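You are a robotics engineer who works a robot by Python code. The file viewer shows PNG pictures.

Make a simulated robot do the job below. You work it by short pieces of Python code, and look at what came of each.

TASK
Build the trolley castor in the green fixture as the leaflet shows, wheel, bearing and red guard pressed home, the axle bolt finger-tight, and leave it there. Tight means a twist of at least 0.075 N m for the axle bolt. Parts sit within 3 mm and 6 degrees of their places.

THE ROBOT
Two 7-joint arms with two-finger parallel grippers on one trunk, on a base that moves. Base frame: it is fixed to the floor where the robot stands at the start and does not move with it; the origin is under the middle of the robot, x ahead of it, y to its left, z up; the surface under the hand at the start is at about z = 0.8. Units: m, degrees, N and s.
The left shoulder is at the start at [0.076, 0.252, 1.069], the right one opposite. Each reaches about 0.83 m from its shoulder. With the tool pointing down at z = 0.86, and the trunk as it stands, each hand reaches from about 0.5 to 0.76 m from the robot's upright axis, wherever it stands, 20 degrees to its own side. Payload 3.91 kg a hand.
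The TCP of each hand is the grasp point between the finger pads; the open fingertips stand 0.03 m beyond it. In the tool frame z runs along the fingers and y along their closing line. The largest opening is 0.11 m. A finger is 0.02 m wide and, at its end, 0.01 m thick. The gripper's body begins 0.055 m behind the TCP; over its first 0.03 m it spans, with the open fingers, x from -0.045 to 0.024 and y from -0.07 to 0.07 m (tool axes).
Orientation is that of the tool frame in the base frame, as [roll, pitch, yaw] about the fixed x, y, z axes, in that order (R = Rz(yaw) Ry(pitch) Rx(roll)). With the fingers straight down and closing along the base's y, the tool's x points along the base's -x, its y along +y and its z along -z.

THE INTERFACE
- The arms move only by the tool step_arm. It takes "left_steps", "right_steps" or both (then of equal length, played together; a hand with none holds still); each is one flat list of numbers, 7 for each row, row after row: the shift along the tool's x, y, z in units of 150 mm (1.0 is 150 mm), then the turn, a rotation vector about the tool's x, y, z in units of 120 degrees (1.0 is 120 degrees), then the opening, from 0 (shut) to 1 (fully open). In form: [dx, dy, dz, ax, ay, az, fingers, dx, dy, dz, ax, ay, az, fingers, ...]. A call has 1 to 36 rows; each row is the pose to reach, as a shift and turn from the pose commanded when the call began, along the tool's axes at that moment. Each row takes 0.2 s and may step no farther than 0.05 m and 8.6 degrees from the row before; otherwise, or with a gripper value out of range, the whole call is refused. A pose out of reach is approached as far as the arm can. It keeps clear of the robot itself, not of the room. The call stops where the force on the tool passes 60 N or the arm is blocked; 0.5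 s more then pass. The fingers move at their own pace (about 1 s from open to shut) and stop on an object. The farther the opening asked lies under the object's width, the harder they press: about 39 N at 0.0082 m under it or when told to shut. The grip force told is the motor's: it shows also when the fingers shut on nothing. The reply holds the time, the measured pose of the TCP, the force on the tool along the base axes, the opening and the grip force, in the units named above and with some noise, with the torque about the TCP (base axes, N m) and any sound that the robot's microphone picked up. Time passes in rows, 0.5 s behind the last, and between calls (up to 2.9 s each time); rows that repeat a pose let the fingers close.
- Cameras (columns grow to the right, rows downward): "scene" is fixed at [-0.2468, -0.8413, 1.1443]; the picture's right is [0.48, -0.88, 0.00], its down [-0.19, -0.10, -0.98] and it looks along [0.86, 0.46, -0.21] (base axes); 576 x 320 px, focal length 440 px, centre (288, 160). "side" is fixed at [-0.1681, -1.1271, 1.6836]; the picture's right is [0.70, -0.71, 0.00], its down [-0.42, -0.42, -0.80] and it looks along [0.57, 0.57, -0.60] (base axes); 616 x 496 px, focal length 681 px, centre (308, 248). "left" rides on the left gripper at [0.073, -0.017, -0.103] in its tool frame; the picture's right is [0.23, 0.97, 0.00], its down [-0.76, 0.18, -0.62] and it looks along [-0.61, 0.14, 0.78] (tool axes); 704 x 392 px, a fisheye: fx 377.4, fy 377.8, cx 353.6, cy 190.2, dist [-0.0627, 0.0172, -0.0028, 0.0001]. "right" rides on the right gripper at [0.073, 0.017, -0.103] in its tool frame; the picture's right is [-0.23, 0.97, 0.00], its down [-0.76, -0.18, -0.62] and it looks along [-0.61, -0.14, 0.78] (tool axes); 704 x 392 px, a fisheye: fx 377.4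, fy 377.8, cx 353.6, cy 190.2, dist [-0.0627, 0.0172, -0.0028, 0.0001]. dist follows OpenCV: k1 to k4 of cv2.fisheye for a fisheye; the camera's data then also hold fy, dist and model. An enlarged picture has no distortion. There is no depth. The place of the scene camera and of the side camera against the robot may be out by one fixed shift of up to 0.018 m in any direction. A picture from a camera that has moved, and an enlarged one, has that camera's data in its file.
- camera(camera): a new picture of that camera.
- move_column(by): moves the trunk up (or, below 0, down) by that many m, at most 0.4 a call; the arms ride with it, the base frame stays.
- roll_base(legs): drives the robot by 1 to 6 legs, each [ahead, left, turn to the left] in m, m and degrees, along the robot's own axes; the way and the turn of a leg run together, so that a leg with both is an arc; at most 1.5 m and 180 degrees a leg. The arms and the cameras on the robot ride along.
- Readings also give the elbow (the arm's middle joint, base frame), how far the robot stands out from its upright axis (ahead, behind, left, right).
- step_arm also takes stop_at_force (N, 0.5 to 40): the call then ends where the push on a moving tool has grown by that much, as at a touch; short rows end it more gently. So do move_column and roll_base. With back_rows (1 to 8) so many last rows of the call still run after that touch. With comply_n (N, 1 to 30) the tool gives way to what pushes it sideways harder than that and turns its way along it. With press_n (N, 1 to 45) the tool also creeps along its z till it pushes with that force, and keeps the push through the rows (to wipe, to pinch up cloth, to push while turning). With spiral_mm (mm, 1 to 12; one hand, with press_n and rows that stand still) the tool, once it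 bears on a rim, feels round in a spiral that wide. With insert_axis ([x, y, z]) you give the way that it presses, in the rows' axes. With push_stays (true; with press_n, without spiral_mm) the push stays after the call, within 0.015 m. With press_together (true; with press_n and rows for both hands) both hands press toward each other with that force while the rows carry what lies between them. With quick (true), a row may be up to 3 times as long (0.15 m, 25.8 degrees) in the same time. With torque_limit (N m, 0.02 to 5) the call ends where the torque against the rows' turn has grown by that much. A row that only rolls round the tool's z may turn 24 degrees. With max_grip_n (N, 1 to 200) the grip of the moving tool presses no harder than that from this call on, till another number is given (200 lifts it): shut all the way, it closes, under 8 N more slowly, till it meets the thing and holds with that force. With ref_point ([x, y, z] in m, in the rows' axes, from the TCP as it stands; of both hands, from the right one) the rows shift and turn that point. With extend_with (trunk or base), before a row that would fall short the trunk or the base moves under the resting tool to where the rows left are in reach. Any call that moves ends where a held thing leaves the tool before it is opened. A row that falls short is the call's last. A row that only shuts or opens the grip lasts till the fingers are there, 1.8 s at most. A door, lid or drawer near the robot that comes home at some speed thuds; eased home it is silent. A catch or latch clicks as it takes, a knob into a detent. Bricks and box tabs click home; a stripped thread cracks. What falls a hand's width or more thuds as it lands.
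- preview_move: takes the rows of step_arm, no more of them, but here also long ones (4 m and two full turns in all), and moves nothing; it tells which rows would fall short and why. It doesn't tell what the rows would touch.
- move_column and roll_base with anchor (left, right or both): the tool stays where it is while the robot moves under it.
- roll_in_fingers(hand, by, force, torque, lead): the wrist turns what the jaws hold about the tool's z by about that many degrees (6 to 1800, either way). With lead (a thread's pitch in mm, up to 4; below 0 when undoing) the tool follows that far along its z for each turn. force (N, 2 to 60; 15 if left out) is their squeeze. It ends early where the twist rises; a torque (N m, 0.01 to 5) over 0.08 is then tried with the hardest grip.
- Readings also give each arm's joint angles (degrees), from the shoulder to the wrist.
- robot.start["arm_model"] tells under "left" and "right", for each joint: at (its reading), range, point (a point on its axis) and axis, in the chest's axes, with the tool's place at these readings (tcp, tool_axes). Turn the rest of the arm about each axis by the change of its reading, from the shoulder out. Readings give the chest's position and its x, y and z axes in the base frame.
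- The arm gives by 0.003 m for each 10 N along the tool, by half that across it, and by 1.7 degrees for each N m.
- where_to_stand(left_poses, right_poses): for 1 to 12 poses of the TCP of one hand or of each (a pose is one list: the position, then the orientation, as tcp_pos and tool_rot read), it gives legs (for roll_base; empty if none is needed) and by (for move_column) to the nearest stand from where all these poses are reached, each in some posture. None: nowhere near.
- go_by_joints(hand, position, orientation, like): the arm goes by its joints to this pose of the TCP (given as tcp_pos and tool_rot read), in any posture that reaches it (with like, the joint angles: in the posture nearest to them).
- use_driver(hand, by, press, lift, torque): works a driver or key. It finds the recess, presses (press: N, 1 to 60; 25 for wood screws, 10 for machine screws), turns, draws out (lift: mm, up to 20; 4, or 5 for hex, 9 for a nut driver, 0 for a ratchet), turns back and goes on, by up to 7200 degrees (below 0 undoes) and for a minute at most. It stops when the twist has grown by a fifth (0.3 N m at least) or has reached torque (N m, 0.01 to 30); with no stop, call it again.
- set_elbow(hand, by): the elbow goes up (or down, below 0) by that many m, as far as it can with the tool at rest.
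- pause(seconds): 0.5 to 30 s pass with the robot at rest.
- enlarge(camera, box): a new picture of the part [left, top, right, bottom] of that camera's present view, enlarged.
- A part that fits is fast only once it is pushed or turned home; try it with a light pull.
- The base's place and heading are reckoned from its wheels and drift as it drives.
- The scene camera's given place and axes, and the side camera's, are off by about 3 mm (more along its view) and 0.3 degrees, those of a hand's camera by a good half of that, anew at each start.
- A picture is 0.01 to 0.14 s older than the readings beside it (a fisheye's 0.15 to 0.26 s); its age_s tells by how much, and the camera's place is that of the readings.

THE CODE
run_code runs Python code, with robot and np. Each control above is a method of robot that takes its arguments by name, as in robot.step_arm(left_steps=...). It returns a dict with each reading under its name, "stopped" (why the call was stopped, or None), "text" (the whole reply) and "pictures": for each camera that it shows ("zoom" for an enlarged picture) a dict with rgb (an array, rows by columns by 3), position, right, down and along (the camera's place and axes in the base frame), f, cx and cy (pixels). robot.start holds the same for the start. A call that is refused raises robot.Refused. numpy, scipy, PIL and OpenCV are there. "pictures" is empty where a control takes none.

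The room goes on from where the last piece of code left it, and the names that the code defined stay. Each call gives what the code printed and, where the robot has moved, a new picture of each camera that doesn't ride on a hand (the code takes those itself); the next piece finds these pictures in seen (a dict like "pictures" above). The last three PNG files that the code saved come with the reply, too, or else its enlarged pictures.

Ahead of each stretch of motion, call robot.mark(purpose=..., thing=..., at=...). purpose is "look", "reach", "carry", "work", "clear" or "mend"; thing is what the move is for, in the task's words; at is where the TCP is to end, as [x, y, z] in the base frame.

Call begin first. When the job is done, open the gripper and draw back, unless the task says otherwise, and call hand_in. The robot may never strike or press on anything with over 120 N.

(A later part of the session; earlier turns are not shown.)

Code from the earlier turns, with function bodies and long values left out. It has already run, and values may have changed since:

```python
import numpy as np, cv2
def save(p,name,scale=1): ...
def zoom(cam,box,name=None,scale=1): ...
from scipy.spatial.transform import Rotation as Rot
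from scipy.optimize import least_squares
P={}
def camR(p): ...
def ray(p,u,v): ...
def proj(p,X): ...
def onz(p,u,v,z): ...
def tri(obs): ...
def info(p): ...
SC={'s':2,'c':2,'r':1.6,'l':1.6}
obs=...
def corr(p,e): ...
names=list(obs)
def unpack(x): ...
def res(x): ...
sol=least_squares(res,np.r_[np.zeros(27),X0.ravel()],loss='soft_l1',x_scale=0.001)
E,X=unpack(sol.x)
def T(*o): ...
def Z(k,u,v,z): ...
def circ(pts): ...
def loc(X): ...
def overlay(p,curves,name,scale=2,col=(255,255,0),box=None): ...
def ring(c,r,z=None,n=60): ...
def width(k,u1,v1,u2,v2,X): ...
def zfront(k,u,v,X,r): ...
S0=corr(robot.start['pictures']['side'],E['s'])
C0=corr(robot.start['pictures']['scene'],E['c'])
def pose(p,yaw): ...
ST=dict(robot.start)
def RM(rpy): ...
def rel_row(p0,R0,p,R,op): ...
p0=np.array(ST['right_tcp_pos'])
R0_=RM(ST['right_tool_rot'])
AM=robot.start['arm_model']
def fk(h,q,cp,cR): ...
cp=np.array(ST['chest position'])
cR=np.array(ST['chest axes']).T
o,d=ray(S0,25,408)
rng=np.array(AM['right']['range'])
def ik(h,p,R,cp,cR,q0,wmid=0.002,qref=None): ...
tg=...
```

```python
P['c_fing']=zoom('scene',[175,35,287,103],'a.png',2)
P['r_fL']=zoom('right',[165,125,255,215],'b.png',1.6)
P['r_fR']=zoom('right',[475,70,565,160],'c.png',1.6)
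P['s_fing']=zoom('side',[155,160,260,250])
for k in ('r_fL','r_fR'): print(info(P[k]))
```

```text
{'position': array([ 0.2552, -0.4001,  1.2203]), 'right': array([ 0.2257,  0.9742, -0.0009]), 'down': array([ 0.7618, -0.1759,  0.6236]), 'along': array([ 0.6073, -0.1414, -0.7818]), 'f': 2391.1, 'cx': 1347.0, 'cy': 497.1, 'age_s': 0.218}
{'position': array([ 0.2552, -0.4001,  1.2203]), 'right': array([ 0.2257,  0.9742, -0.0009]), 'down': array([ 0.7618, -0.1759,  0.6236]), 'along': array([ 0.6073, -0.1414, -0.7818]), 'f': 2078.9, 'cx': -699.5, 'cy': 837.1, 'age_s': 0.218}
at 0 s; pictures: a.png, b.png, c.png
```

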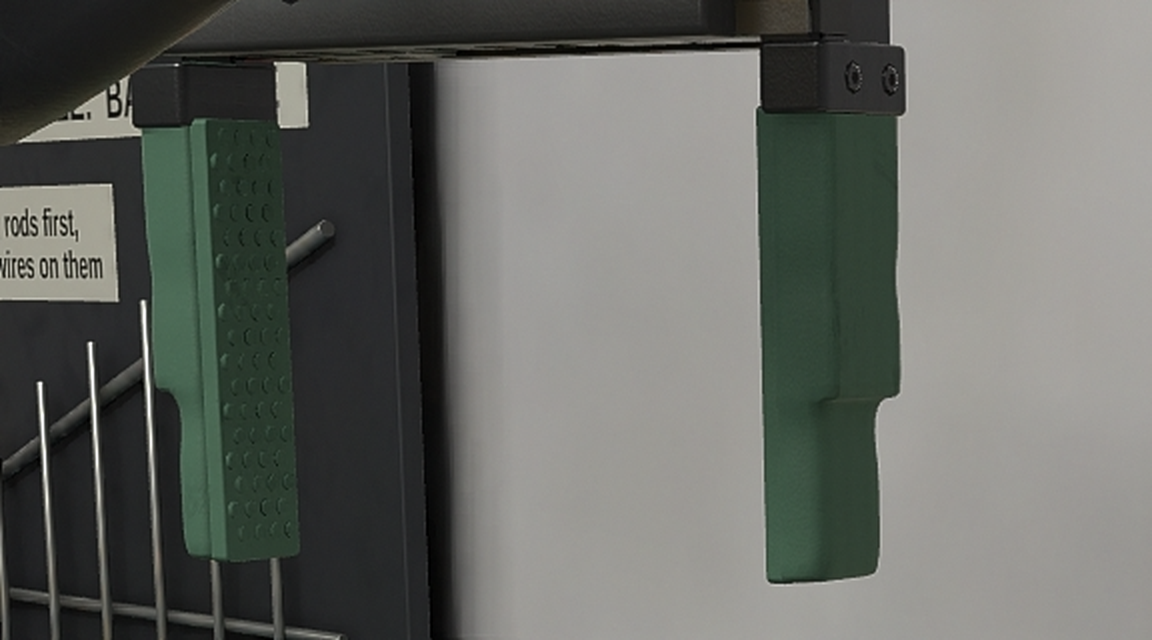

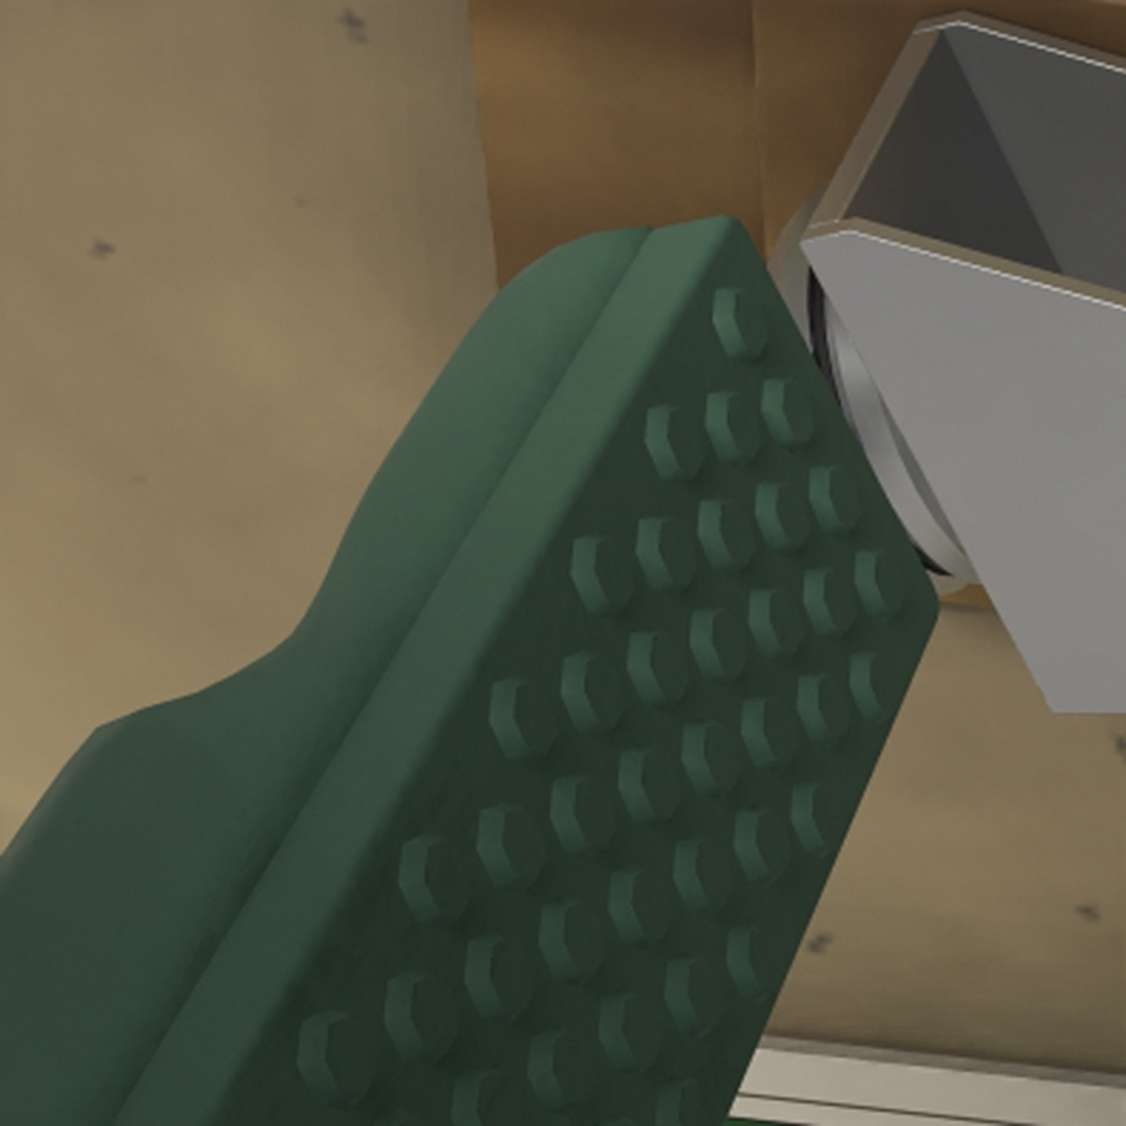

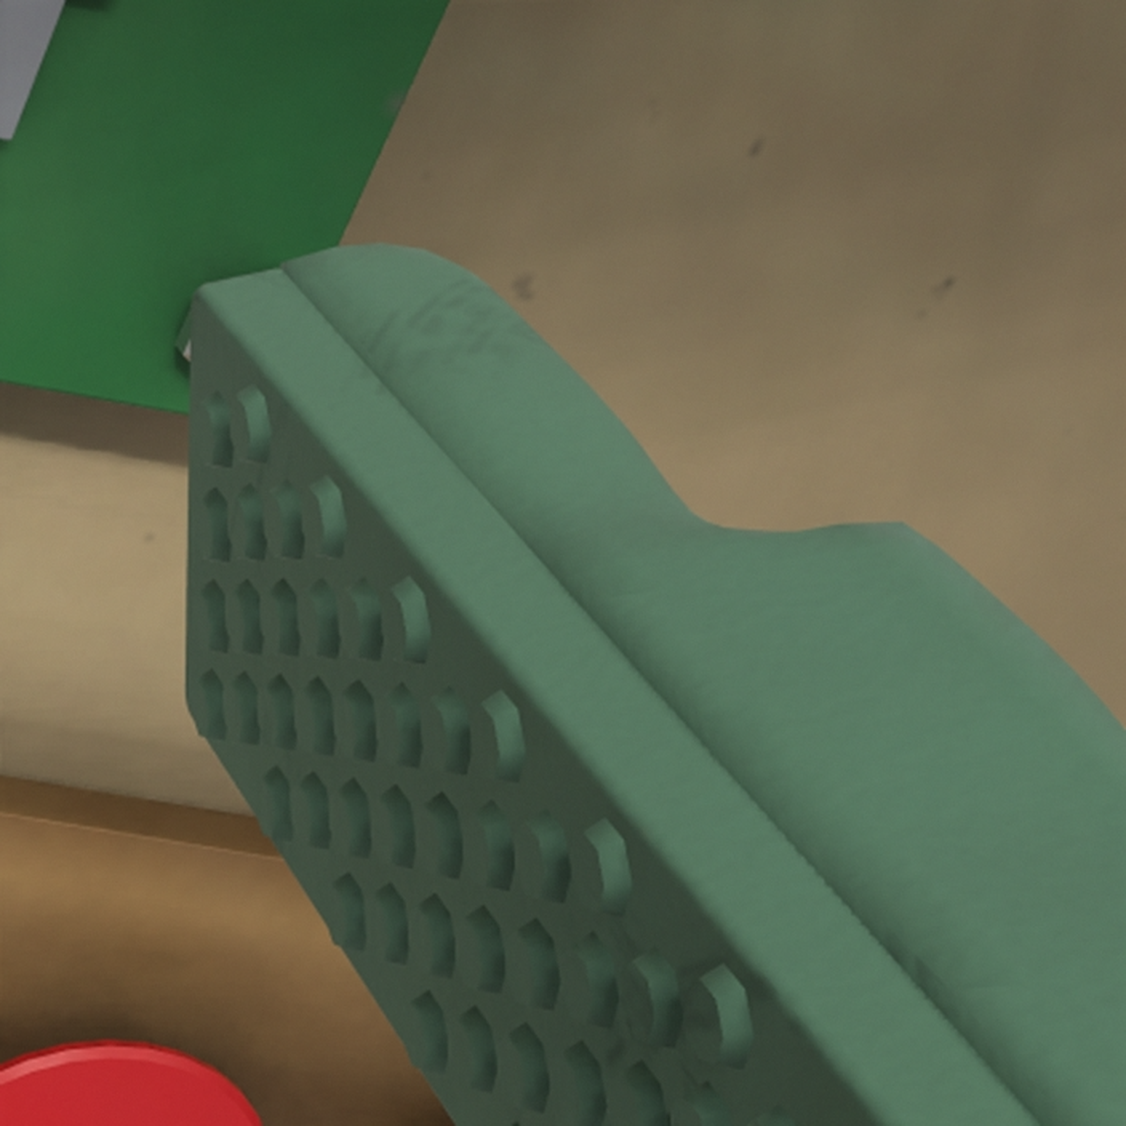

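```python
Q={k:corr(P[k],E[k[0]]) for k in P}
def totool(X): return (R0_.T@(X-p0)*1000).round(1)
for o_ in [(('r_fR',196,285),('c_fing',226,561)),(('r_fR',186,708),('c_fing',300,556)),(('r_fL',736,211),('c_fing',767,579))]:
    X_,e_=T(*o_); print(totool(X_),np.round(e_,5))
def ony(p,u,v,y):
    o,d=ray(p,u/1.6,v/1.6); o=R0_.T@(o-p0); d=R0_.T@d; return ((o+d*(y-o[1])/d[1])*1000).round(1)
for pp in (P,Q):
    print(ony(pp['r_fR'],196,285,0.055),ony(pp['r_fR'],186,708,0.055),ony(pp['r_fL'],736,211,-0.055),ony(pp['r_fL'],942,607,-0.055))
print(totool(P['r_fR']['position']), R0_.T@camR(P['r_fR']))
P['c_g']=zoom('scene',[218,180,272,210],'a.png',2)
P['c_w']=zoom('scene',[263,170,317,200],'b.png',2)
P['s_w']=zoom('side',[303,201,369,254],'c.png',2)
print(info(P['c_g']))
```

```text
[10.5 57.8 28.5] [0.0004 0.0004]
[-9.2 57.7 28.9] [0.0003 0.0003]
[ 10.6 -53.7  27.7] [0.0001 0.0001]
[14.9 55.  18.4] [-3.5 55.  19. ] [  9.8 -55.   30. ] [-10.  -55.   29.7]
[14.1 55.  20.3] [-4.4 55.  20.7] [  9.5 -55.   29.9] [-10.2 -55.   29.8]
[  71.8   17.7 -103.8] [[-0.2274 -0.7614 -0.6071]
 [ 0.9738 -0.1772 -0.1425]
 [ 0.0009 -0.6235  0.7818]]
{'position': array([-0.2468, -0.8413,  1.1443]), 'right': array([ 0.4751, -0.8799,  0.    ]), 'down': array([-0.1868, -0.1008, -0.9772]), 'along': array([ 0.8599,  0.4643, -0.2123]), 'f': 4689.0, 'cx': 746.7, 'cy': -213.3, 'age_s': 0.042}
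at 0 s; pictures: a.png, b.png, c.png
```

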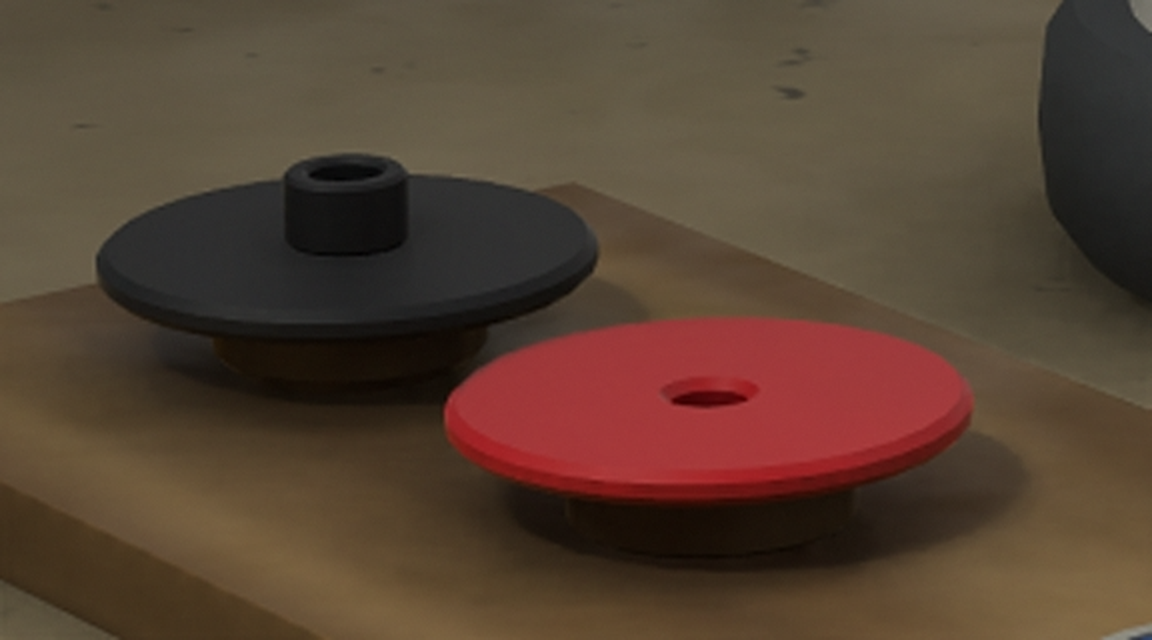

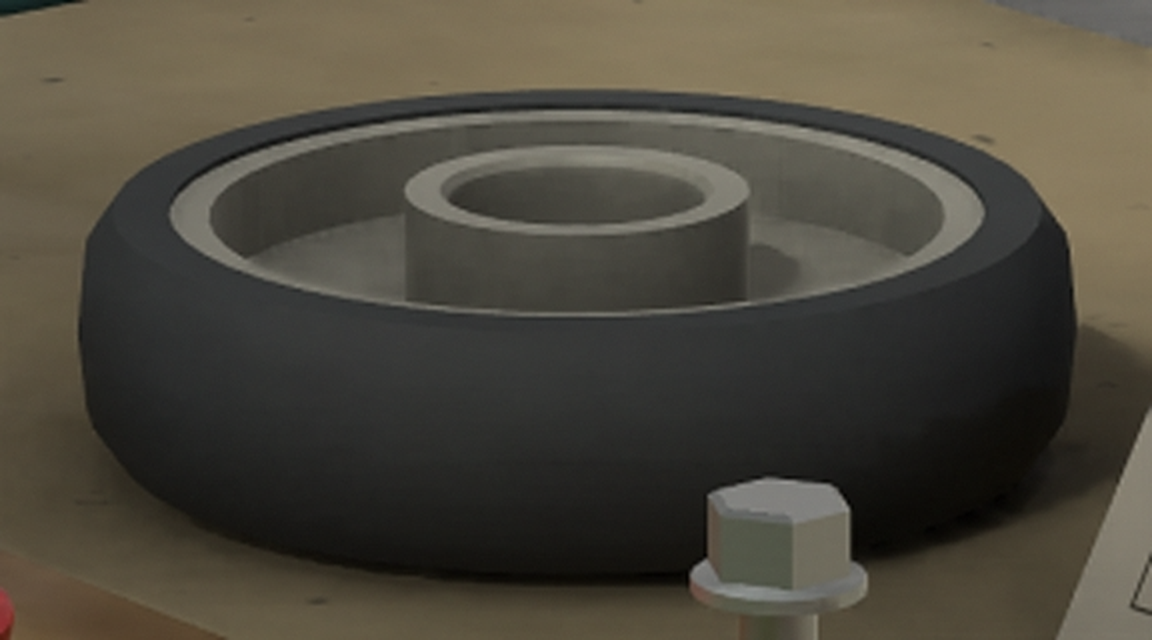

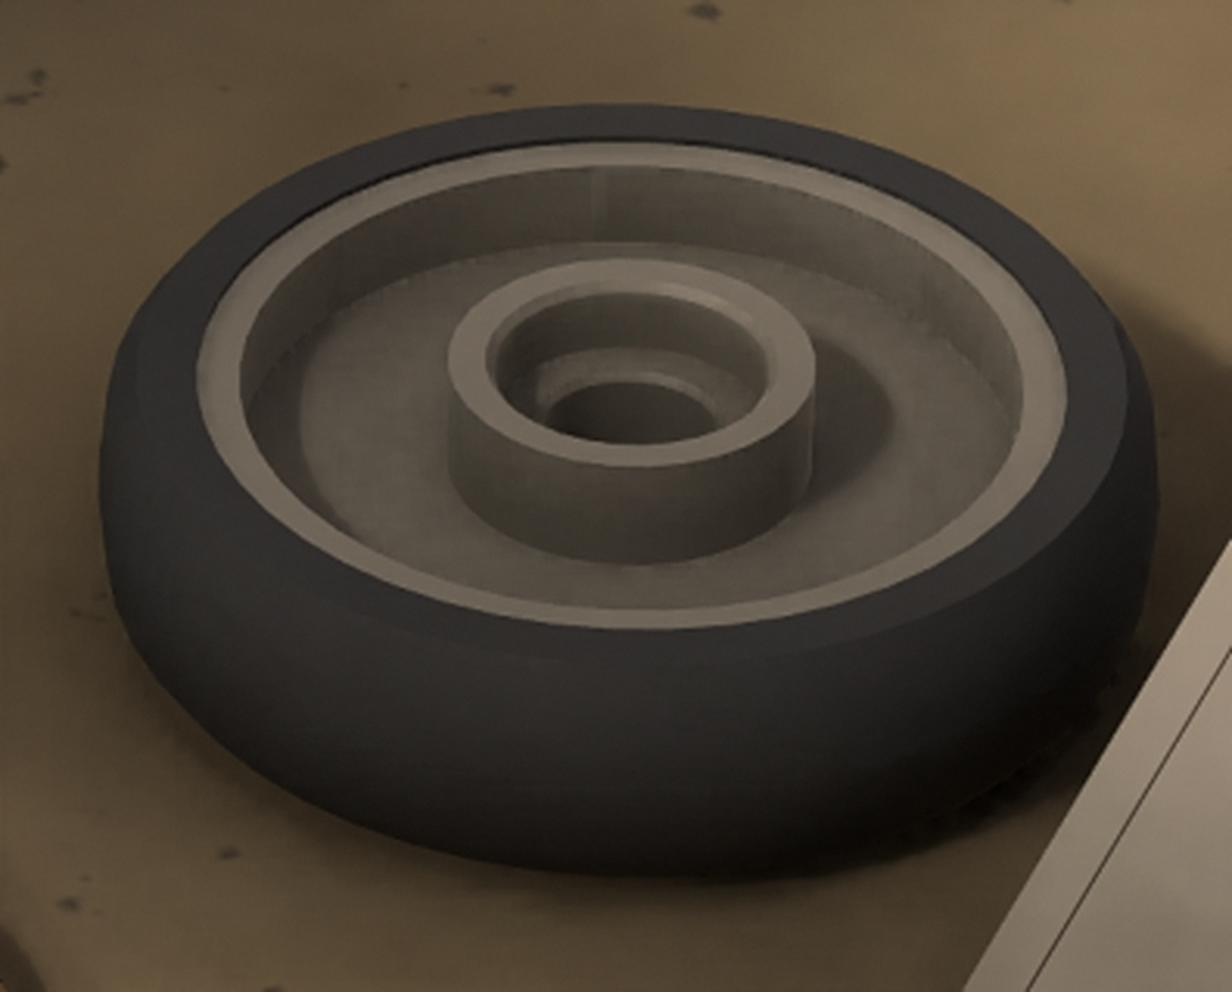

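```python
r=robot.camera(camera='right'); print(r.keys(), r['text'])
def corrc(p,e):
    q=dict(p); Rc=camR(p); q['position']=np.array(p['position'])+Rc@e[:3]
    q['right'],q['down'],q['along']=(Rc@Rot.from_rotvec(e[3:]).as_matrix()).T
    return q
fobs=[((0.01,1,0.03),[('r_fR',196,285),('c_fing',226,561)]),((-0.01,1,0.03),[('r_fR',186,708),('c_fing',300,556)]),((0.01,-1,0.03),[('r_fL',736,211),('c_fing',767,579)]),((-0.01,-1,0.03),[('r_fL',942,607)])]
obs['slotL']=obs['slotL'][1:]; obs['RpNL']=obs['RpNL'][1:]; obs['LpNL']=obs['LpNL'][1:]
obs['black']=[('s_parts',227,301),('c_g',346,172),('r_guards',800,692)]
obs['hub']=[('s_w',631,362),('c_w',577,190)]
obs['red'][1]=('c_g',710,391)
levels=[['cFL','cFR','cNL','cNR'],['bFL','bFR','bNL','bNR'],['LpFL','LpNL','LpNR','RpFR','RpNR','RpNL','MpFL','MpFR']]
def cams(E): return {k:(corrc if k[0] in 'rl' else corr)(P[k],E[k[0]]) for k in P}
def res2(x):
    E,X=unpack(x[:-4]); d=x[-4]; dt=x[-3:]; out=[]; Q=cams(E); Wd=dict(zip(names,X))
    for n,Xi in zip(names,X):
        for k,u,v in obs[n]: out+=list((proj(Q[k],Xi)[0]-np.array([u,v])/SC[k[0]])/0.5)
    for (a,s,c),oo in fobs:
        Xi=p0+dt+R0_@np.array([a,s*(0.055+d),c])
        for k,u,v in oo: out+=list((proj(Q[k],Xi)[0]-np.array([u,v])/SC[k[0]])/(2 if k[0]=='r' else 0.7))
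    for L in levels:
        zz=np.array([Wd[n][2] for n in L]); out+=list((zz-zz.mean())/0.0002)
    out+=[(np.linalg.norm(Wd['bFL']-Wd['bNL'])-0.28)/0.0005,(np.linalg.norm(Wd['bFR']-Wd['bNR'])-0.28)/0.0005]
    out+=[d/0.001]+list(dt/0.0005)+list(x[:3]/0.01)
    for i,c in enumerate('scrl'):
        s=1 if c in 'sc' else 0.55
        out+=list(x[3+6*i:6+6*i]/(0.003*s))+list(x[6+6*i:9+6*i]/np.radians(0.3*s))
    return np.array(out)
sol2=least_squares(res2,np.r_[sol.x,np.zeros(4)],loss='soft_l1',x_scale=0.001)
E,X=unpack(sol2.x[:-4]); W=dict(zip(names,X)); Q=cams(E)
print(sol2.x[-4:],sol2.cost)
for c in E: print(c,E[c][:3]*1000,np.degrees(E[c][3:]))
for n in names: print(n,W[n])
tips=[T(('r_fix',395,272),('c_fix',514,364)),T(('r_fix',563,342),('c_fix',460,304)),T(('r_fix',574,535),('c_fix',570,244)),T(('r_fix',437,685),('c_fix',748,230)),T(('r_fix',264,681),('c_fix',858,273))]
pts=np.array([t[0] for t in tips]); print(circ(pts),pts[:,2])
print('black boss base',zfront('c_g',348,255,W['black'],0.007),'disc top',zfront('c_g',348,321,W['black'],0.0278),'disc bottom',zfront('c_g',348,340,W['black'],0.029))
print('red top',zfront('c_g',710,479,W['red'],0.0278),'bottom',zfront('c_g',710,502,W['red'],0.029))
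print('hub top',zfront('s_w',631,466,W['hub'],0.0215),'web',zfront('s_w',631,565,W['hub'],0.0215),'seat',zfront('s_w',631,348,W['hub'],-0.016),'chamfer',zfront('s_w',631,293,W['hub'],-0.016),'rim in',width('s_w',240,390,1023,390,W['hub']),'seat',width('s_w',496,370,768,370,W['hub']),'bore',width('s_w',545,428,717,428,W['hub']))
```

```text
dict_keys(['stopped', 'text', 'taken', 'pictures']) taken
[0.001  0.     0.0002 0.0001] 45.414276247124846
s [-0.9521 -0.9043 -5.2195] [-0.1726  0.2147 -0.1762]
c [-3.2465 -1.8788 -6.9032] [ 0.0503  0.2911 -0.0162]
r [-1.8024 -0.5594  1.9614] [-0.1198  0.1203 -0.0604]
l [-0.7725 -0.0839 -0.2515] [-0.3753 -0.0186  0.1968]
slotL [ 0.3639 -0.3066  0.8161]
slotR [ 0.3788 -0.313   0.8163]
LpFL [ 0.345  -0.2701  0.8196]
LpNL [ 0.3268 -0.3123  0.8196]
LpNR [ 0.3429 -0.3187  0.8197]
RpFR [ 0.4184 -0.3011  0.8196]
RpNR [ 0.4004 -0.3434  0.8196]
RpNL [ 0.3847 -0.3366  0.8196]
MpFL [ 0.3634 -0.2714  0.8196]
MpFR [ 0.4048 -0.2889  0.8196]
bFL [ 0.3421 -0.2301  0.8212]
bFR [ 0.4494 -0.2749  0.8211]
bNL [ 0.2324 -0.4877  0.8212]
bNR [ 0.3394 -0.5328  0.8211]
cFL [ 0.3353 -0.2164  0.8158]
cFR [ 0.464  -0.2709  0.8158]
cNL [ 0.2183 -0.4919  0.8157]
cNR [ 0.3466 -0.5463  0.8158]
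bearing [ 0.5374 -0.3862  0.8218]
spacer [ 0.5231 -0.4703  0.8279]
bolt [ 0.5508 -0.4379  0.8661]
red [ 0.5779 -0.2972  0.8267]
fkU [ 0.4878 -0.509   0.8702]
fkL [ 0.4879 -0.5089  0.8234]
fkC [ 0.4872 -0.5848  0.8699]
black [ 0.6066 -0.2291  0.8353]
hub [ 0.7486 -0.3095  0.835 ]
(array([ 0.3681, -0.317 ,  0.0321]), array([-0.0001,  0.0001, -0.0001,  0.0001, -0.    ])) [0.824  0.824  0.8241 0.8242 0.8241]
black boss base 0.8273 disc top 0.8257 disc bottom 0.8238
red top 0.8256 bottom 0.8234
hub top 0.8351 web 0.8211 seat 0.826 chamfer 0.8338 rim in (np.float64(91.6), np.float64(-0.11)) seat (np.float64(31.8), np.float64(-0.17)) bore (np.float64(20.18), np.float64(-0.27))
at 0 s; pictures: none, as the robot has not moved
```

```python
LOG=[]
def show(r,keys=('t','stopped','right_tcp_pos','right_tool_rot','right_wrist_force','right_moment','right_opening','right_finger_force','right_joint angles')):
    global ST
    ST=r; LOG.append({k:v for k,v in r.items() if k!='pictures'})
    print(' | '.join(l for l in r['text'].split('\n') if not l.startswith(('left_','stands','chest axes','trunk'))))
robot.mark(purpose='reach',thing='black guard',at=[0.452,-0.243,1.116])
r=robot.roll_base(legs=[[0.125,0.175,0]]); show(r)
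print(r['text'])
pc=robot.camera(camera='right')['pictures']['right']; print(info(pc)); save(pc,'a.png',1.6)
pc=robot.camera(camera='right')['pictures']['right']; print(info(pc))
print(info(robot.camera(camera='scene')['pictures']['scene']))
```

```text
t: 2.0 | right_tcp_pos: [0.4493, -0.2397, 1.1167] | right_tool_rot: [-179.8, 0.0, -179.9] | right_wrist_force: [1.0, -0.1, -0.8] | right_moment: [-0.06, 0.02, 0.0] | right_opening: 0.1101 | right_finger_force: 0.0 | right_joint angles: [46.8, 113.1, 15.9, 117.8, 125.7, -105.0, 32.7] | right_elbow: [0.1885, -0.3792, 1.2097] | robot x, y, heading: [0.1195, 0.1737, -0.1] | chest position: [0.1819, 0.1767, 1.0801]
t: 2.0
left_tcp_pos: [0.5467, 0.0951, 1.0501]
left_tool_rot: [-179.9, -0.1, -179.8]
left_wrist_force: [-0.2, 0.6, 0.5]
left_moment: [-0.02, 0.01, 0.0]
left_opening: 0.1099
left_finger_force: 0.1
left_joint angles: [126.5, -4.9, -64.7, 85.2, 92.9, -115.2, 92.0]
left_elbow: [0.5258, 0.3712, 1.1062]
right_tcp_pos: [0.4493, -0.2397, 1.1167]
right_tool_rot: [-179.8, 0.0, -179.9]
right_wrist_force: [1.0, -0.1, -0.8]
right_moment: [-0.06, 0.02, 0.0]
right_opening: 0.1101
right_finger_force: 0.0
right_joint angles: [46.8, 113.1, 15.9, 117.8, 125.7, -105.0, 32.7]
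right_elbow: [0.1885, -0.3792, 1.2097]
trunk travel left (down, up): [-0.332, 0.182]
robot x, y, heading: [0.1195, 0.1737, -0.1]
stands out: [0.484, 0.31, 0.313, 0.632]
chest position: [0.1819, 0.1767, 1.0801]
chest axes: [[0.849, -0.0005, -0.5283], [-0.0004, 1.0, -0.0016], [0.5283, 0.0015, 0.849]]
{'position': array([ 0.3772, -0.2231,  1.2216]), 'right': array([ 0.2263,  0.9741, -0.0034]), 'down': array([ 0.7616, -0.1747,  0.6241]), 'along': array([ 0.6072, -0.1438, -0.7814]), 'f': 377.4, 'cx': 353.6, 'cy': 190.2, 'fy': 377.8, 'dist': array([-0.0627,  0.0172, -0.0028,  0.0001]), 'model': 'fisheye', 'age_s': 0.236}
{'position': array([ 0.3772, -0.2231,  1.2216]), 'right': array([ 0.2263,  0.9741, -0.0034]), 'down': array([ 0.7616, -0.1747,  0.6241]), 'along': array([ 0.6072, -0.1438, -0.7814]), 'f': 377.4, 'cx': 353.6, 'cy': 190.2, 'fy': 377.8, 'dist': array([-0.0627,  0.0172, -0.0028,  0.0001]), 'model': 'fisheye', 'age_s': 0.236}
{'position': array([-0.2468, -0.8413,  1.1443]), 'right': array([ 0.4751, -0.8799,  0.    ]), 'down': array([-0.1868, -0.1008, -0.9772]), 'along': array([ 0.8599,  0.4643, -0.2123]), 'f': 439.6, 'cx': 288.0, 'cy': 160.0, 'age_s': 0.028}
at 2 s; pictures: scene, side, a.png
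```

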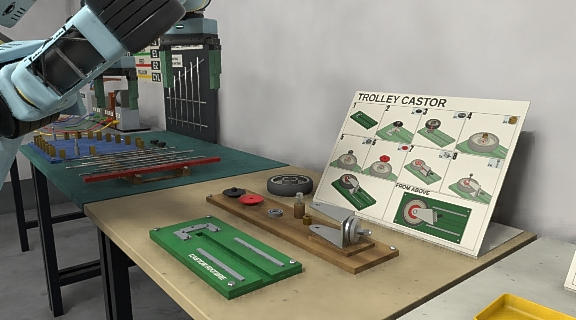

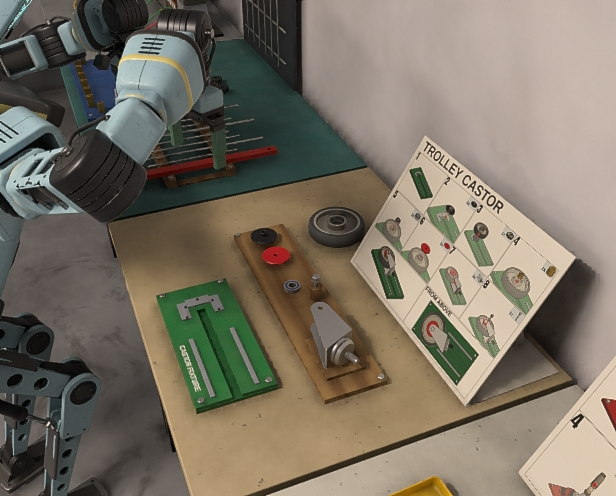

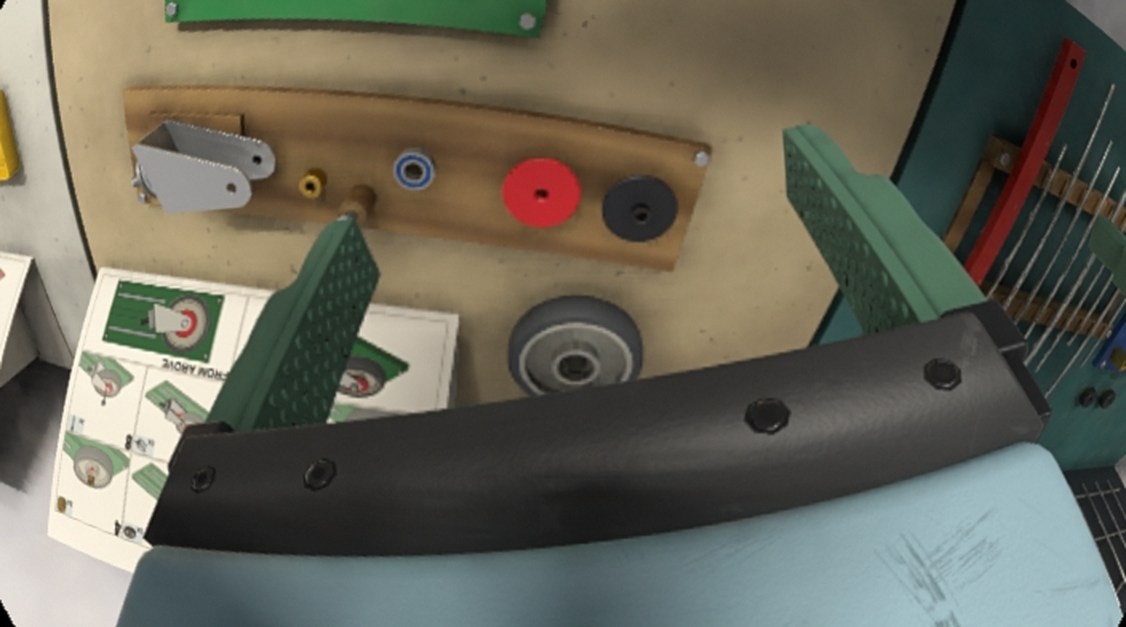

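```python
P['r1_g']=zoom('right',[305,90,430,250],'a.png',1.6)
P['r1_s']=zoom('right',[130,70,280,140],'b.png',1.6)
P['r1_f']=zoom('right',[200,0,380,30],'c.png',1.6)
Q=cams(E)
for k,ns in [('r1_g',['red','black','hub']),('r1_s',['bearing','spacer','fkU','fkL']),('r1_f',['bFR','cFR','RpFR','RpNR','RpNL','slotR'])]:
    for n in ns: print(k,n,(proj(Q[k],W[n])[0]*1.6).round(1))
```

```text
r1_g red [320.  237.5]
r1_g black [744.  328.6]
r1_g hub [471.6 976.8]
r1_s bearing [955.7 632.3]
r1_s spacer [530.8 668.1]
r1_s fkU [143.  644.7]
r1_s fkL [267.2 537.2]
r1_f bFR [799.1 599.7]
r1_f cFR [842.8 670.8]
r1_f RpFR [607.8 445.5]
r1_f RpNR [341.7 391.9]
r1_f RpNL [339.9 274.7]
r1_f slotR [462.4 192.8]
at 2 s; pictures: a.png, b.png, c.png
```

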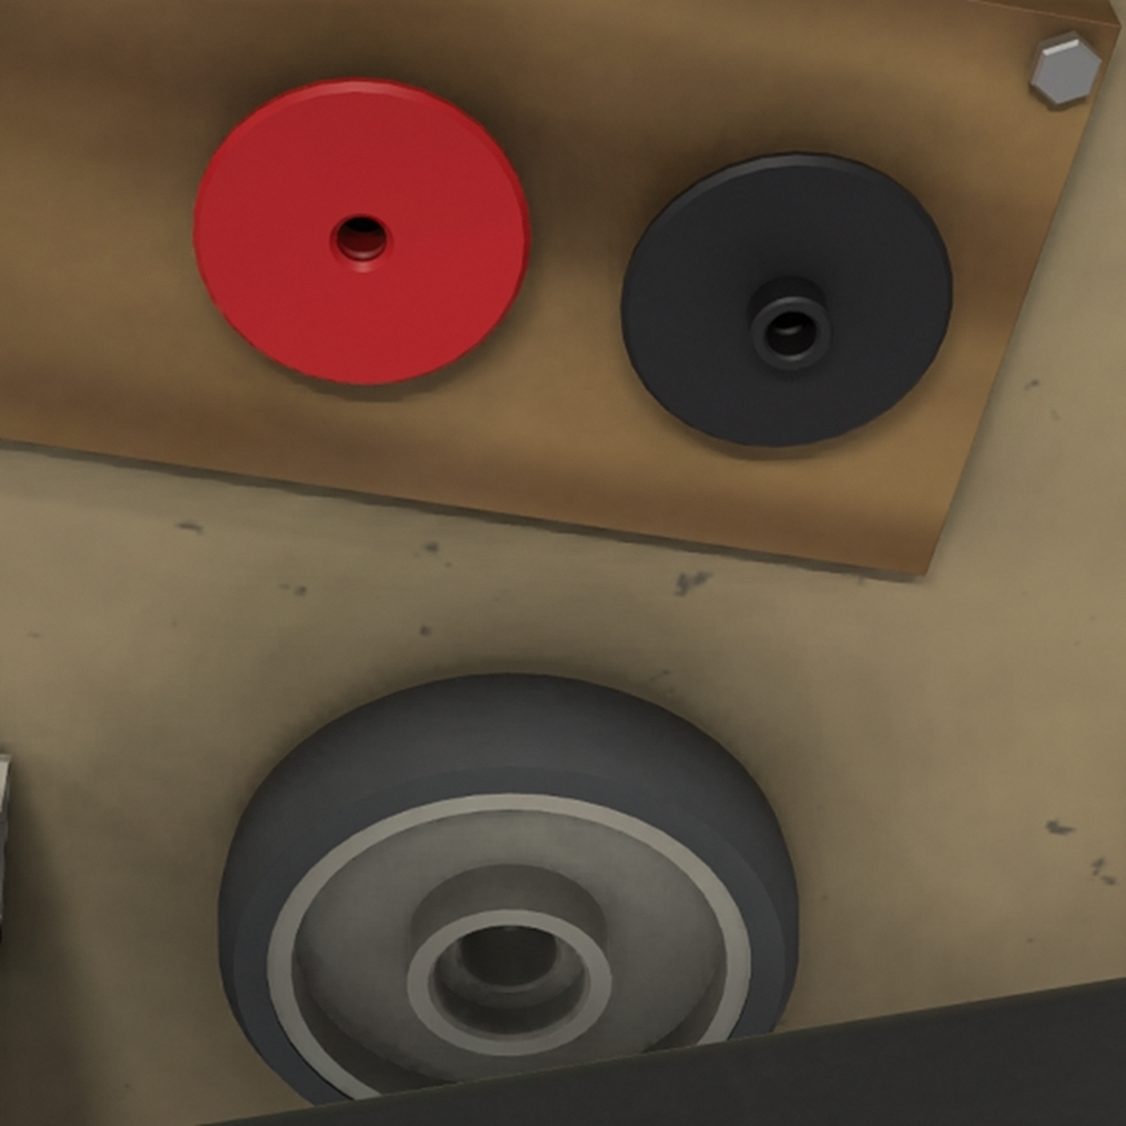

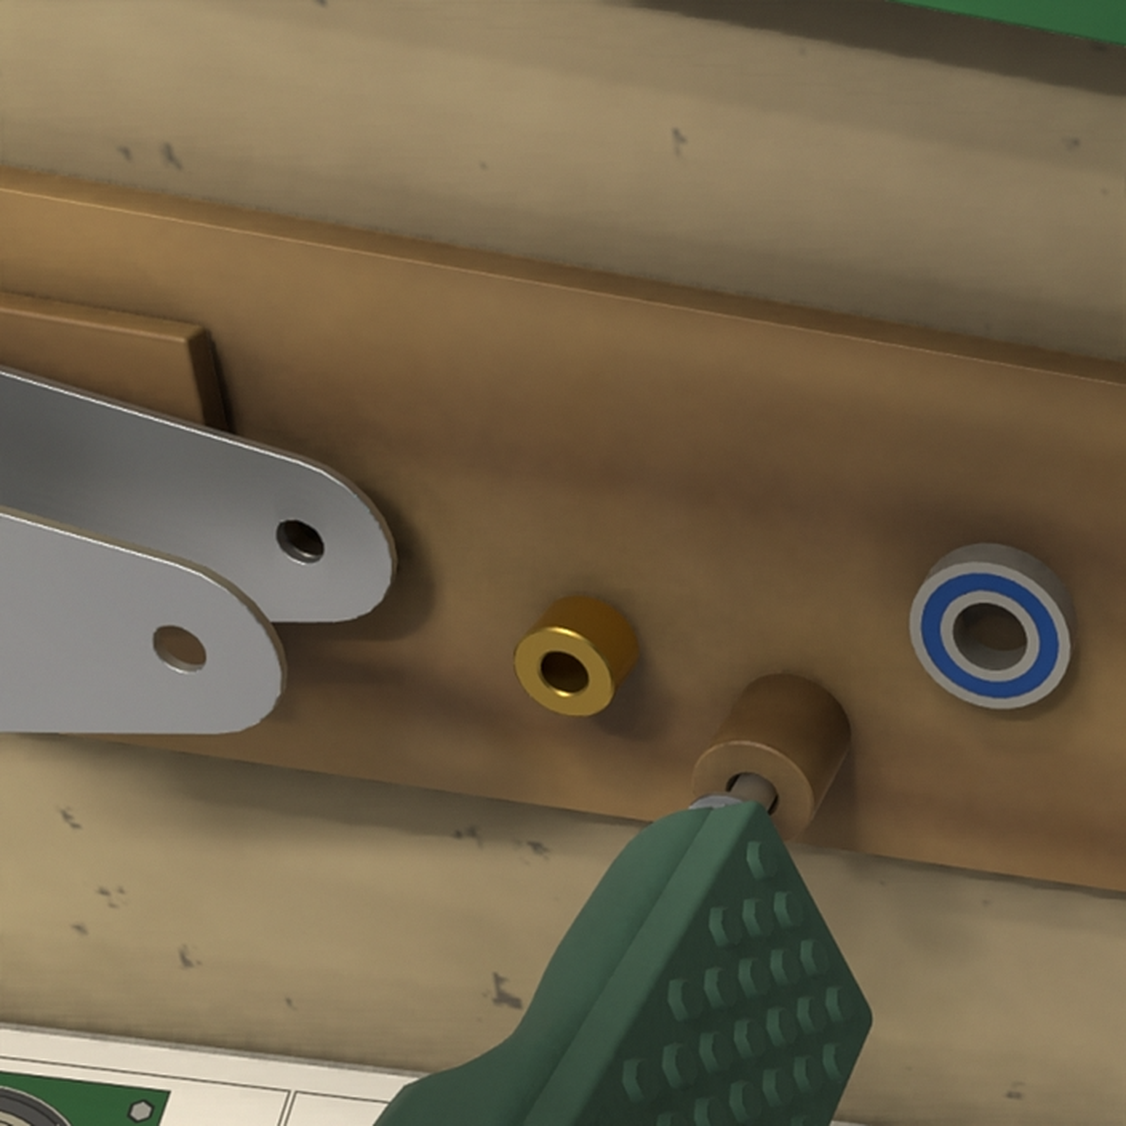

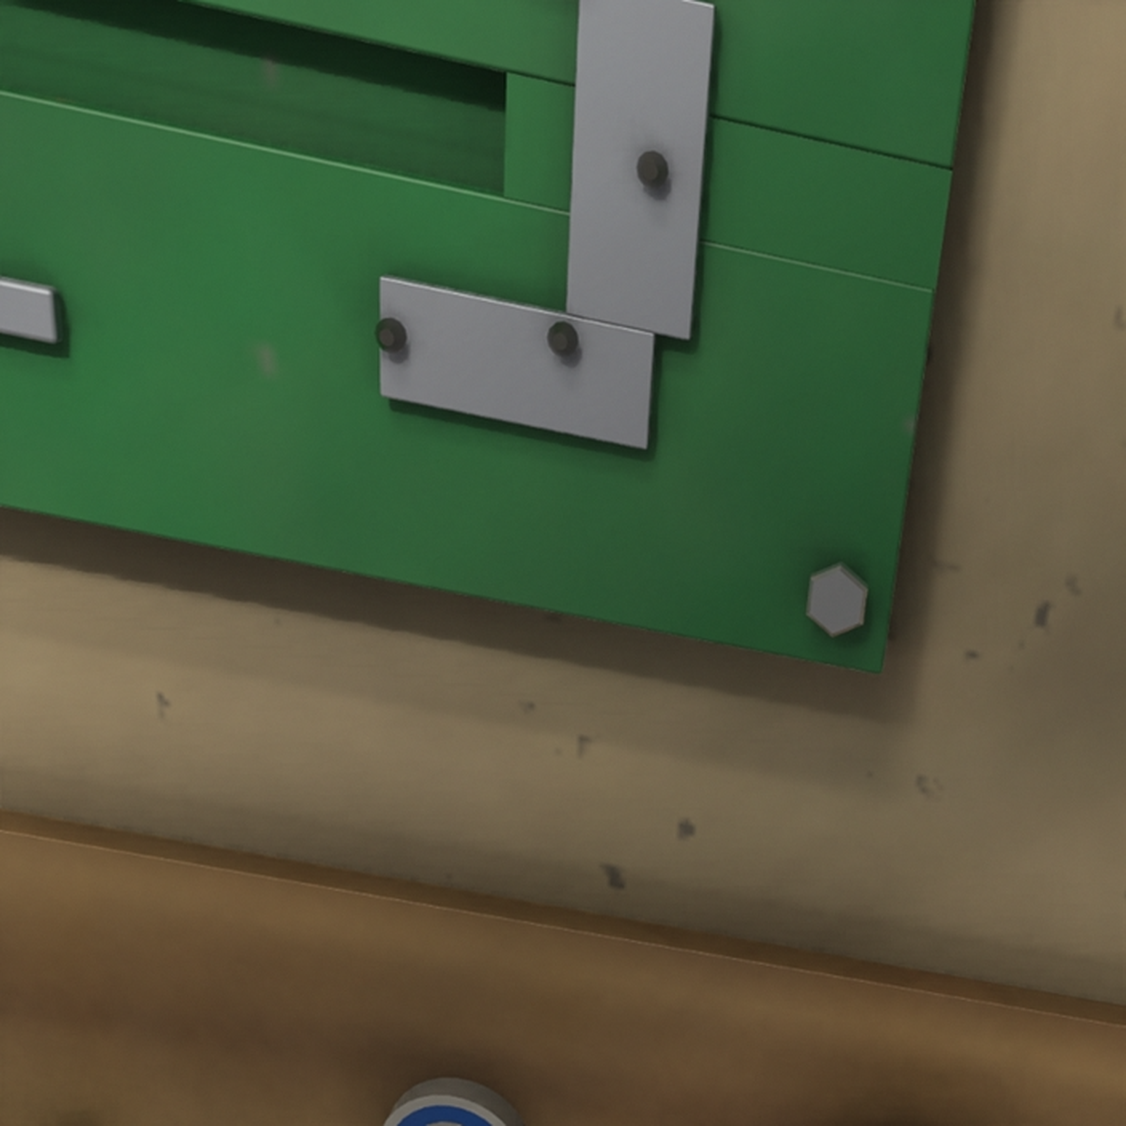

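```python
new=[('red','r1_g',361.5,242),('black','r1_g',790.5,332.5),('hub','r1_g',509.5,982),('bearing','r1_s',990,635),('spacer','r1_s',564.5,671),('fkU','r1_s',179,649),('fkL','r1_s',299.5,541),
('bFR','r1_f',837,600),('cFR','r1_f',881,671),('RpFR','r1_f',647,448),('RpNR','r1_f',380,395),('RpNL','r1_f',381,277),('slotR','r1_f',503,198),('slotL','r1_f',506,72),('MpFR','r1_f',690,339)]
for n,k,u,v in new: obs[n].append((k,u,v))
def xf(p,Rm,t):
    q=dict(p); q['position']=Rm@p['position']+t; q['right'],q['down'],q['along']=(Rm@camR(p)).T; return q
def f_(x):
    Rm=RM([0,0,x[2]]); t=np.r_[x[:2],0]
    return np.concatenate([proj(Q[k],Rm@W[n]+t)[0]-np.array([u,v])/1.6 for n,k,u,v in new])
s_=least_squares(f_,[0,0,0],x_scale=[.001,.001,.1]); print(s_.x,s_.fun.round(1))
ODO=(RM([0,0,s_.x[2]]),np.r_[s_.x[:2],0])
V={n:ODO[0]@W[n]+ODO[1] for n in W}
V['C']=ODO[0]@np.r_[circ(pts)[0][:2],0.8196]+ODO[1]
PINS=pts@ODO[0].T+ODO[1]
uF=(V['cFL']-V['cNL']+V['cFR']-V['cNR']+V['bFL']-V['bNL']+V['bFR']-V['bNR']); uF[2]=0; uF/=np.linalg.norm(uF); wF=np.array([uF[1],-uF[0],0])
for n in ['C','black','hub','spacer','bearing','red','bolt','fkU']: print(n,V[n])
print(uF)
def fixcam(p,cam):
    if cam=='right': return corrc(p,E['r'])
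    if cam=='left': return corrc(p,E['l'])
    return xf(corr(p,E['s' if cam=='side' else 'c']),*ODO)
# nominal mount, from readings
MT=[]
def addmount(r,pc):
    Rt=RM(r['right_tool_rot']); MT.append((Rt.T@(pc['position']-np.array(r['right_tcp_pos'])),Rt.T@camR(pc)))
addmount(robot.start,P['r_fix']); addmount(ST,P['r1_g'])
for m in MT: print(m[0]*1000,m[1])
from scipy.spatial.transform import Slerp
def plan(p0,R0,wps,Rend,op0,op1,speed=0.18,blend=0.04,nmin=3,opwin=(0,1),rotwin=(0,1)):
    pts=[np.array(p0,float)]+[np.array(w,float) for w in wps]
    path=[pts[0]]
    for i in range(1,len(pts)-1):
        a,b,c=pts[i-1],pts[i],pts[i+1]
        la,lc=np.linalg.norm(b-a),np.linalg.norm(c-b)
        A=b+(a-b)/la*min(blend,la*0.5); Cc=b+(c-b)/lc*min(blend,lc*0.5)
        for t in np.linspace(0,1,12): path.append((1-t)**2*A+2*t*(1-t)*b+t*t*Cc)
    path.append(pts[-1]); path=np.array(path)
    s=np.r_[0,np.cumsum(np.linalg.norm(np.diff(path,axis=0),axis=1))]
    ang=np.degrees(Rot.from_matrix(R0.T@Rend).magnitude())
    n=int(min(36,max(nmin,np.ceil(s[-1]/(speed*0.2)),np.ceil(ang/5.2/(rotwin[1]-rotwin[0])))))
    rv=Rot.from_matrix(R0.T@Rend).as_rotvec(); rows=[]
    ease=lambda t:(1-np.cos(np.pi*np.clip(t,0,1)))/2
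    for i in range(1,n+1):
        t=i/n; e=ease(t)
        p=np.array([np.interp(e*s[-1],s,path[:,j]) for j in range(3)])
        o=op0+(op1-op0)*np.clip((t-opwin[0])/(opwin[1]-opwin[0]),0,1)
        rows+=rel_row(pts[0],R0,p,R0@Rot.from_rotvec(rv*ease((t-rotwin[0])/(rotwin[1]-rotwin[0]))).as_matrix(),float(o))
    return [float(x) for x in rows]
RT=RM([180,0,-135])
def cur(): return np.array(ST['right_tcp_pos']),RM(ST['right_tool_rot'])
def at(n,z): return np.r_[(V[n] if isinstance(n,str) else np.array(n))[:2],z]
rows=plan(*cur(),[at('black',0.94),at('black',0.885)],RT,1,0.028/0.11)
print(len(rows)//7,robot.preview_move(right_steps=rows)['text'])
pp,RR=cur(); rr=[]
for w in [at('black',0.86),at('black',0.9),at('C',0.9),at('C',0.855),at('C',0.91),at('hub',0.91),at('hub',0.853),at('hub',0.92),at('C',0.92),at('C',0.875),at('C',0.93),at('spacer',0.93),at('spacer',0.85),at('spacer',0.98),at('C',0.98)]: rr+=rel_row(pp,RR,w,RT,0.3)
print(robot.preview_move(right_steps=[float(x) for x in rr])['text'])
```

```text
[0.0015 0.006  0.0814] [-0.3 -1.7 -3.5 -1.7 -2.1 -2.6  0.4 -0.3  1.2 -0.2  2.8 -0.6  2.9 -0.4 -0.3  1.1 -1.2  1.1 -0.2  0.   0.8 -0.  -0.2  0.5  0.3 -1.3  0.3  0.9 -0.8  0.6]
C [ 0.37   -0.3105  0.8196]
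black [ 0.6084 -0.2223  0.8353]
hub [ 0.7505 -0.3025  0.835 ]
spacer [ 0.5253 -0.4636  0.8279]
bearing [ 0.5394 -0.3795  0.8218]
red [ 0.5798 -0.2905  0.8267]
bolt [ 0.5529 -0.4312  0.8661]
fkU [ 0.49   -0.5024  0.8702]
[0.3904 0.9206 0.    ]
[  71.7692   17.7253 -103.8   ] [[-0.2274 -0.7614 -0.6071]
 [ 0.9738 -0.1772 -0.1425]
 [ 0.0009 -0.6235  0.7818]]
[  72.0709   16.3595 -104.9577] [[-0.228  -0.7613 -0.607 ]
 [ 0.9737 -0.1782 -0.1421]
 [ 0.     -0.6234  0.7819]]
9 every row is in reach
every row is in reach
at 2 s; pictures: scene, side
```

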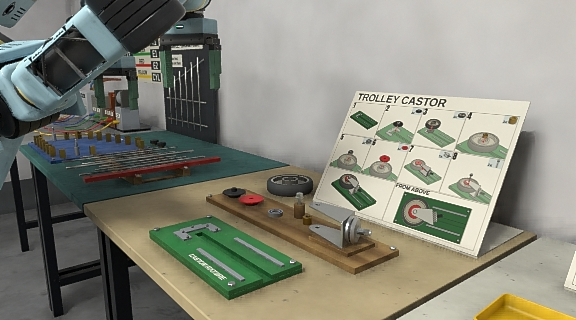

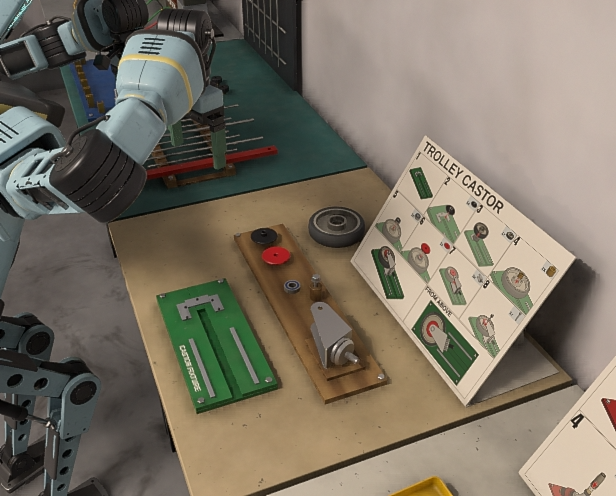

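```python
Mt=R0_.T@(Q['r_fR']['position']-(p0+sol2.x[-3:])); MR=R0_.T@camR(Q['r_fR'])
print(Mt*1000)
OP=1.0
def go(wps,R=None,op=None,speed=0.14,frm=None,**kw):
    global OP
    pk={k:kw.pop(k) for k in list(kw) if k in ('blend','nmin','opwin','rotwin')}
    pp,RR=cur() if frm is None else frm
    o1=OP if op is None else op/0.11
    rows=plan(pp,RR,wps,RR if R is None else R,OP,o1,speed=speed,**pk)
    r=robot.step_arm(right_steps=rows,**kw); OP=o1; show(r); return r
def toolcam(p):
    q=dict(p); q['position']=Mt.copy(); q['right'],q['down'],q['along']=MR.T; return q
robot.mark(purpose='reach',thing='black guard',at=[0.608,-0.222,0.858])
r=go([at('black',0.94),at('black',0.876)],RT,0.028)
print(r['pictures'].keys())
pc=robot.camera(camera='right')['pictures']['right']; addmount(r,pc); print(MT[-1][0]*1000); save(pc,'a.png',1.6)
def hz(X,half=45,name=None,scale=1.6):
    pc=robot.camera(camera='right')['pictures']['right']
    u,v=proj(fixcam(pc,'right'),X)[0]
    return zoom('right',[max(0,u-half),max(0,v-half),min(704,u+half),min(392,v+half)],name,scale)
def fz(cam,X,half=27,name=None,scale=2):
    u,v=proj(fixcam(robot.start['pictures'][cam],cam),X)[0]
    a=1.8 if cam=='scene' else 616/496
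    return zoom(cam,[u-half*a,v-half,u+half*a,v+half],name,scale)
P['r2_b']=hz(at('black',0.828),85)
overlay(fixcam(P['r2_b'],'right'),[ring(V['black'],0.029,0.8257),ring(V['black'],0.006,0.8353),ring(V['black'],0.007,0.8272)],'b.png',1.6)
P['c2_b']=fz('scene',at('black',0.84),20,'c.png')
```

```text
[  71.4162   15.5879 -101.7953]
t: 4.6 | right_tcp_pos: [0.6077, -0.2226, 0.8756] | right_tool_rot: [179.6, 0.0, -135.0] | right_wrist_force: [0.9, 0.1, -0.6] | right_moment: [0.0, -0.02, -0.01] | right_opening: 0.0277 | right_finger_force: 0.0 | right_joint angles: [-12.2, 124.4, 26.7, 105.0, 110.1, -63.6, -14.3] | right_elbow: [0.3543, -0.3441, 1.1934] | right joints allow a turn about the tool's z of: [200.0, -160.0] | robot x, y, heading: [0.1191, 0.1741, -0.1] | chest position: [0.1806, 0.1756, 1.0799]
dict_keys([])
[  72.4784   15.6442 -103.6933]
at 5 s; pictures: scene, side, a.png, b.png, c.png
```

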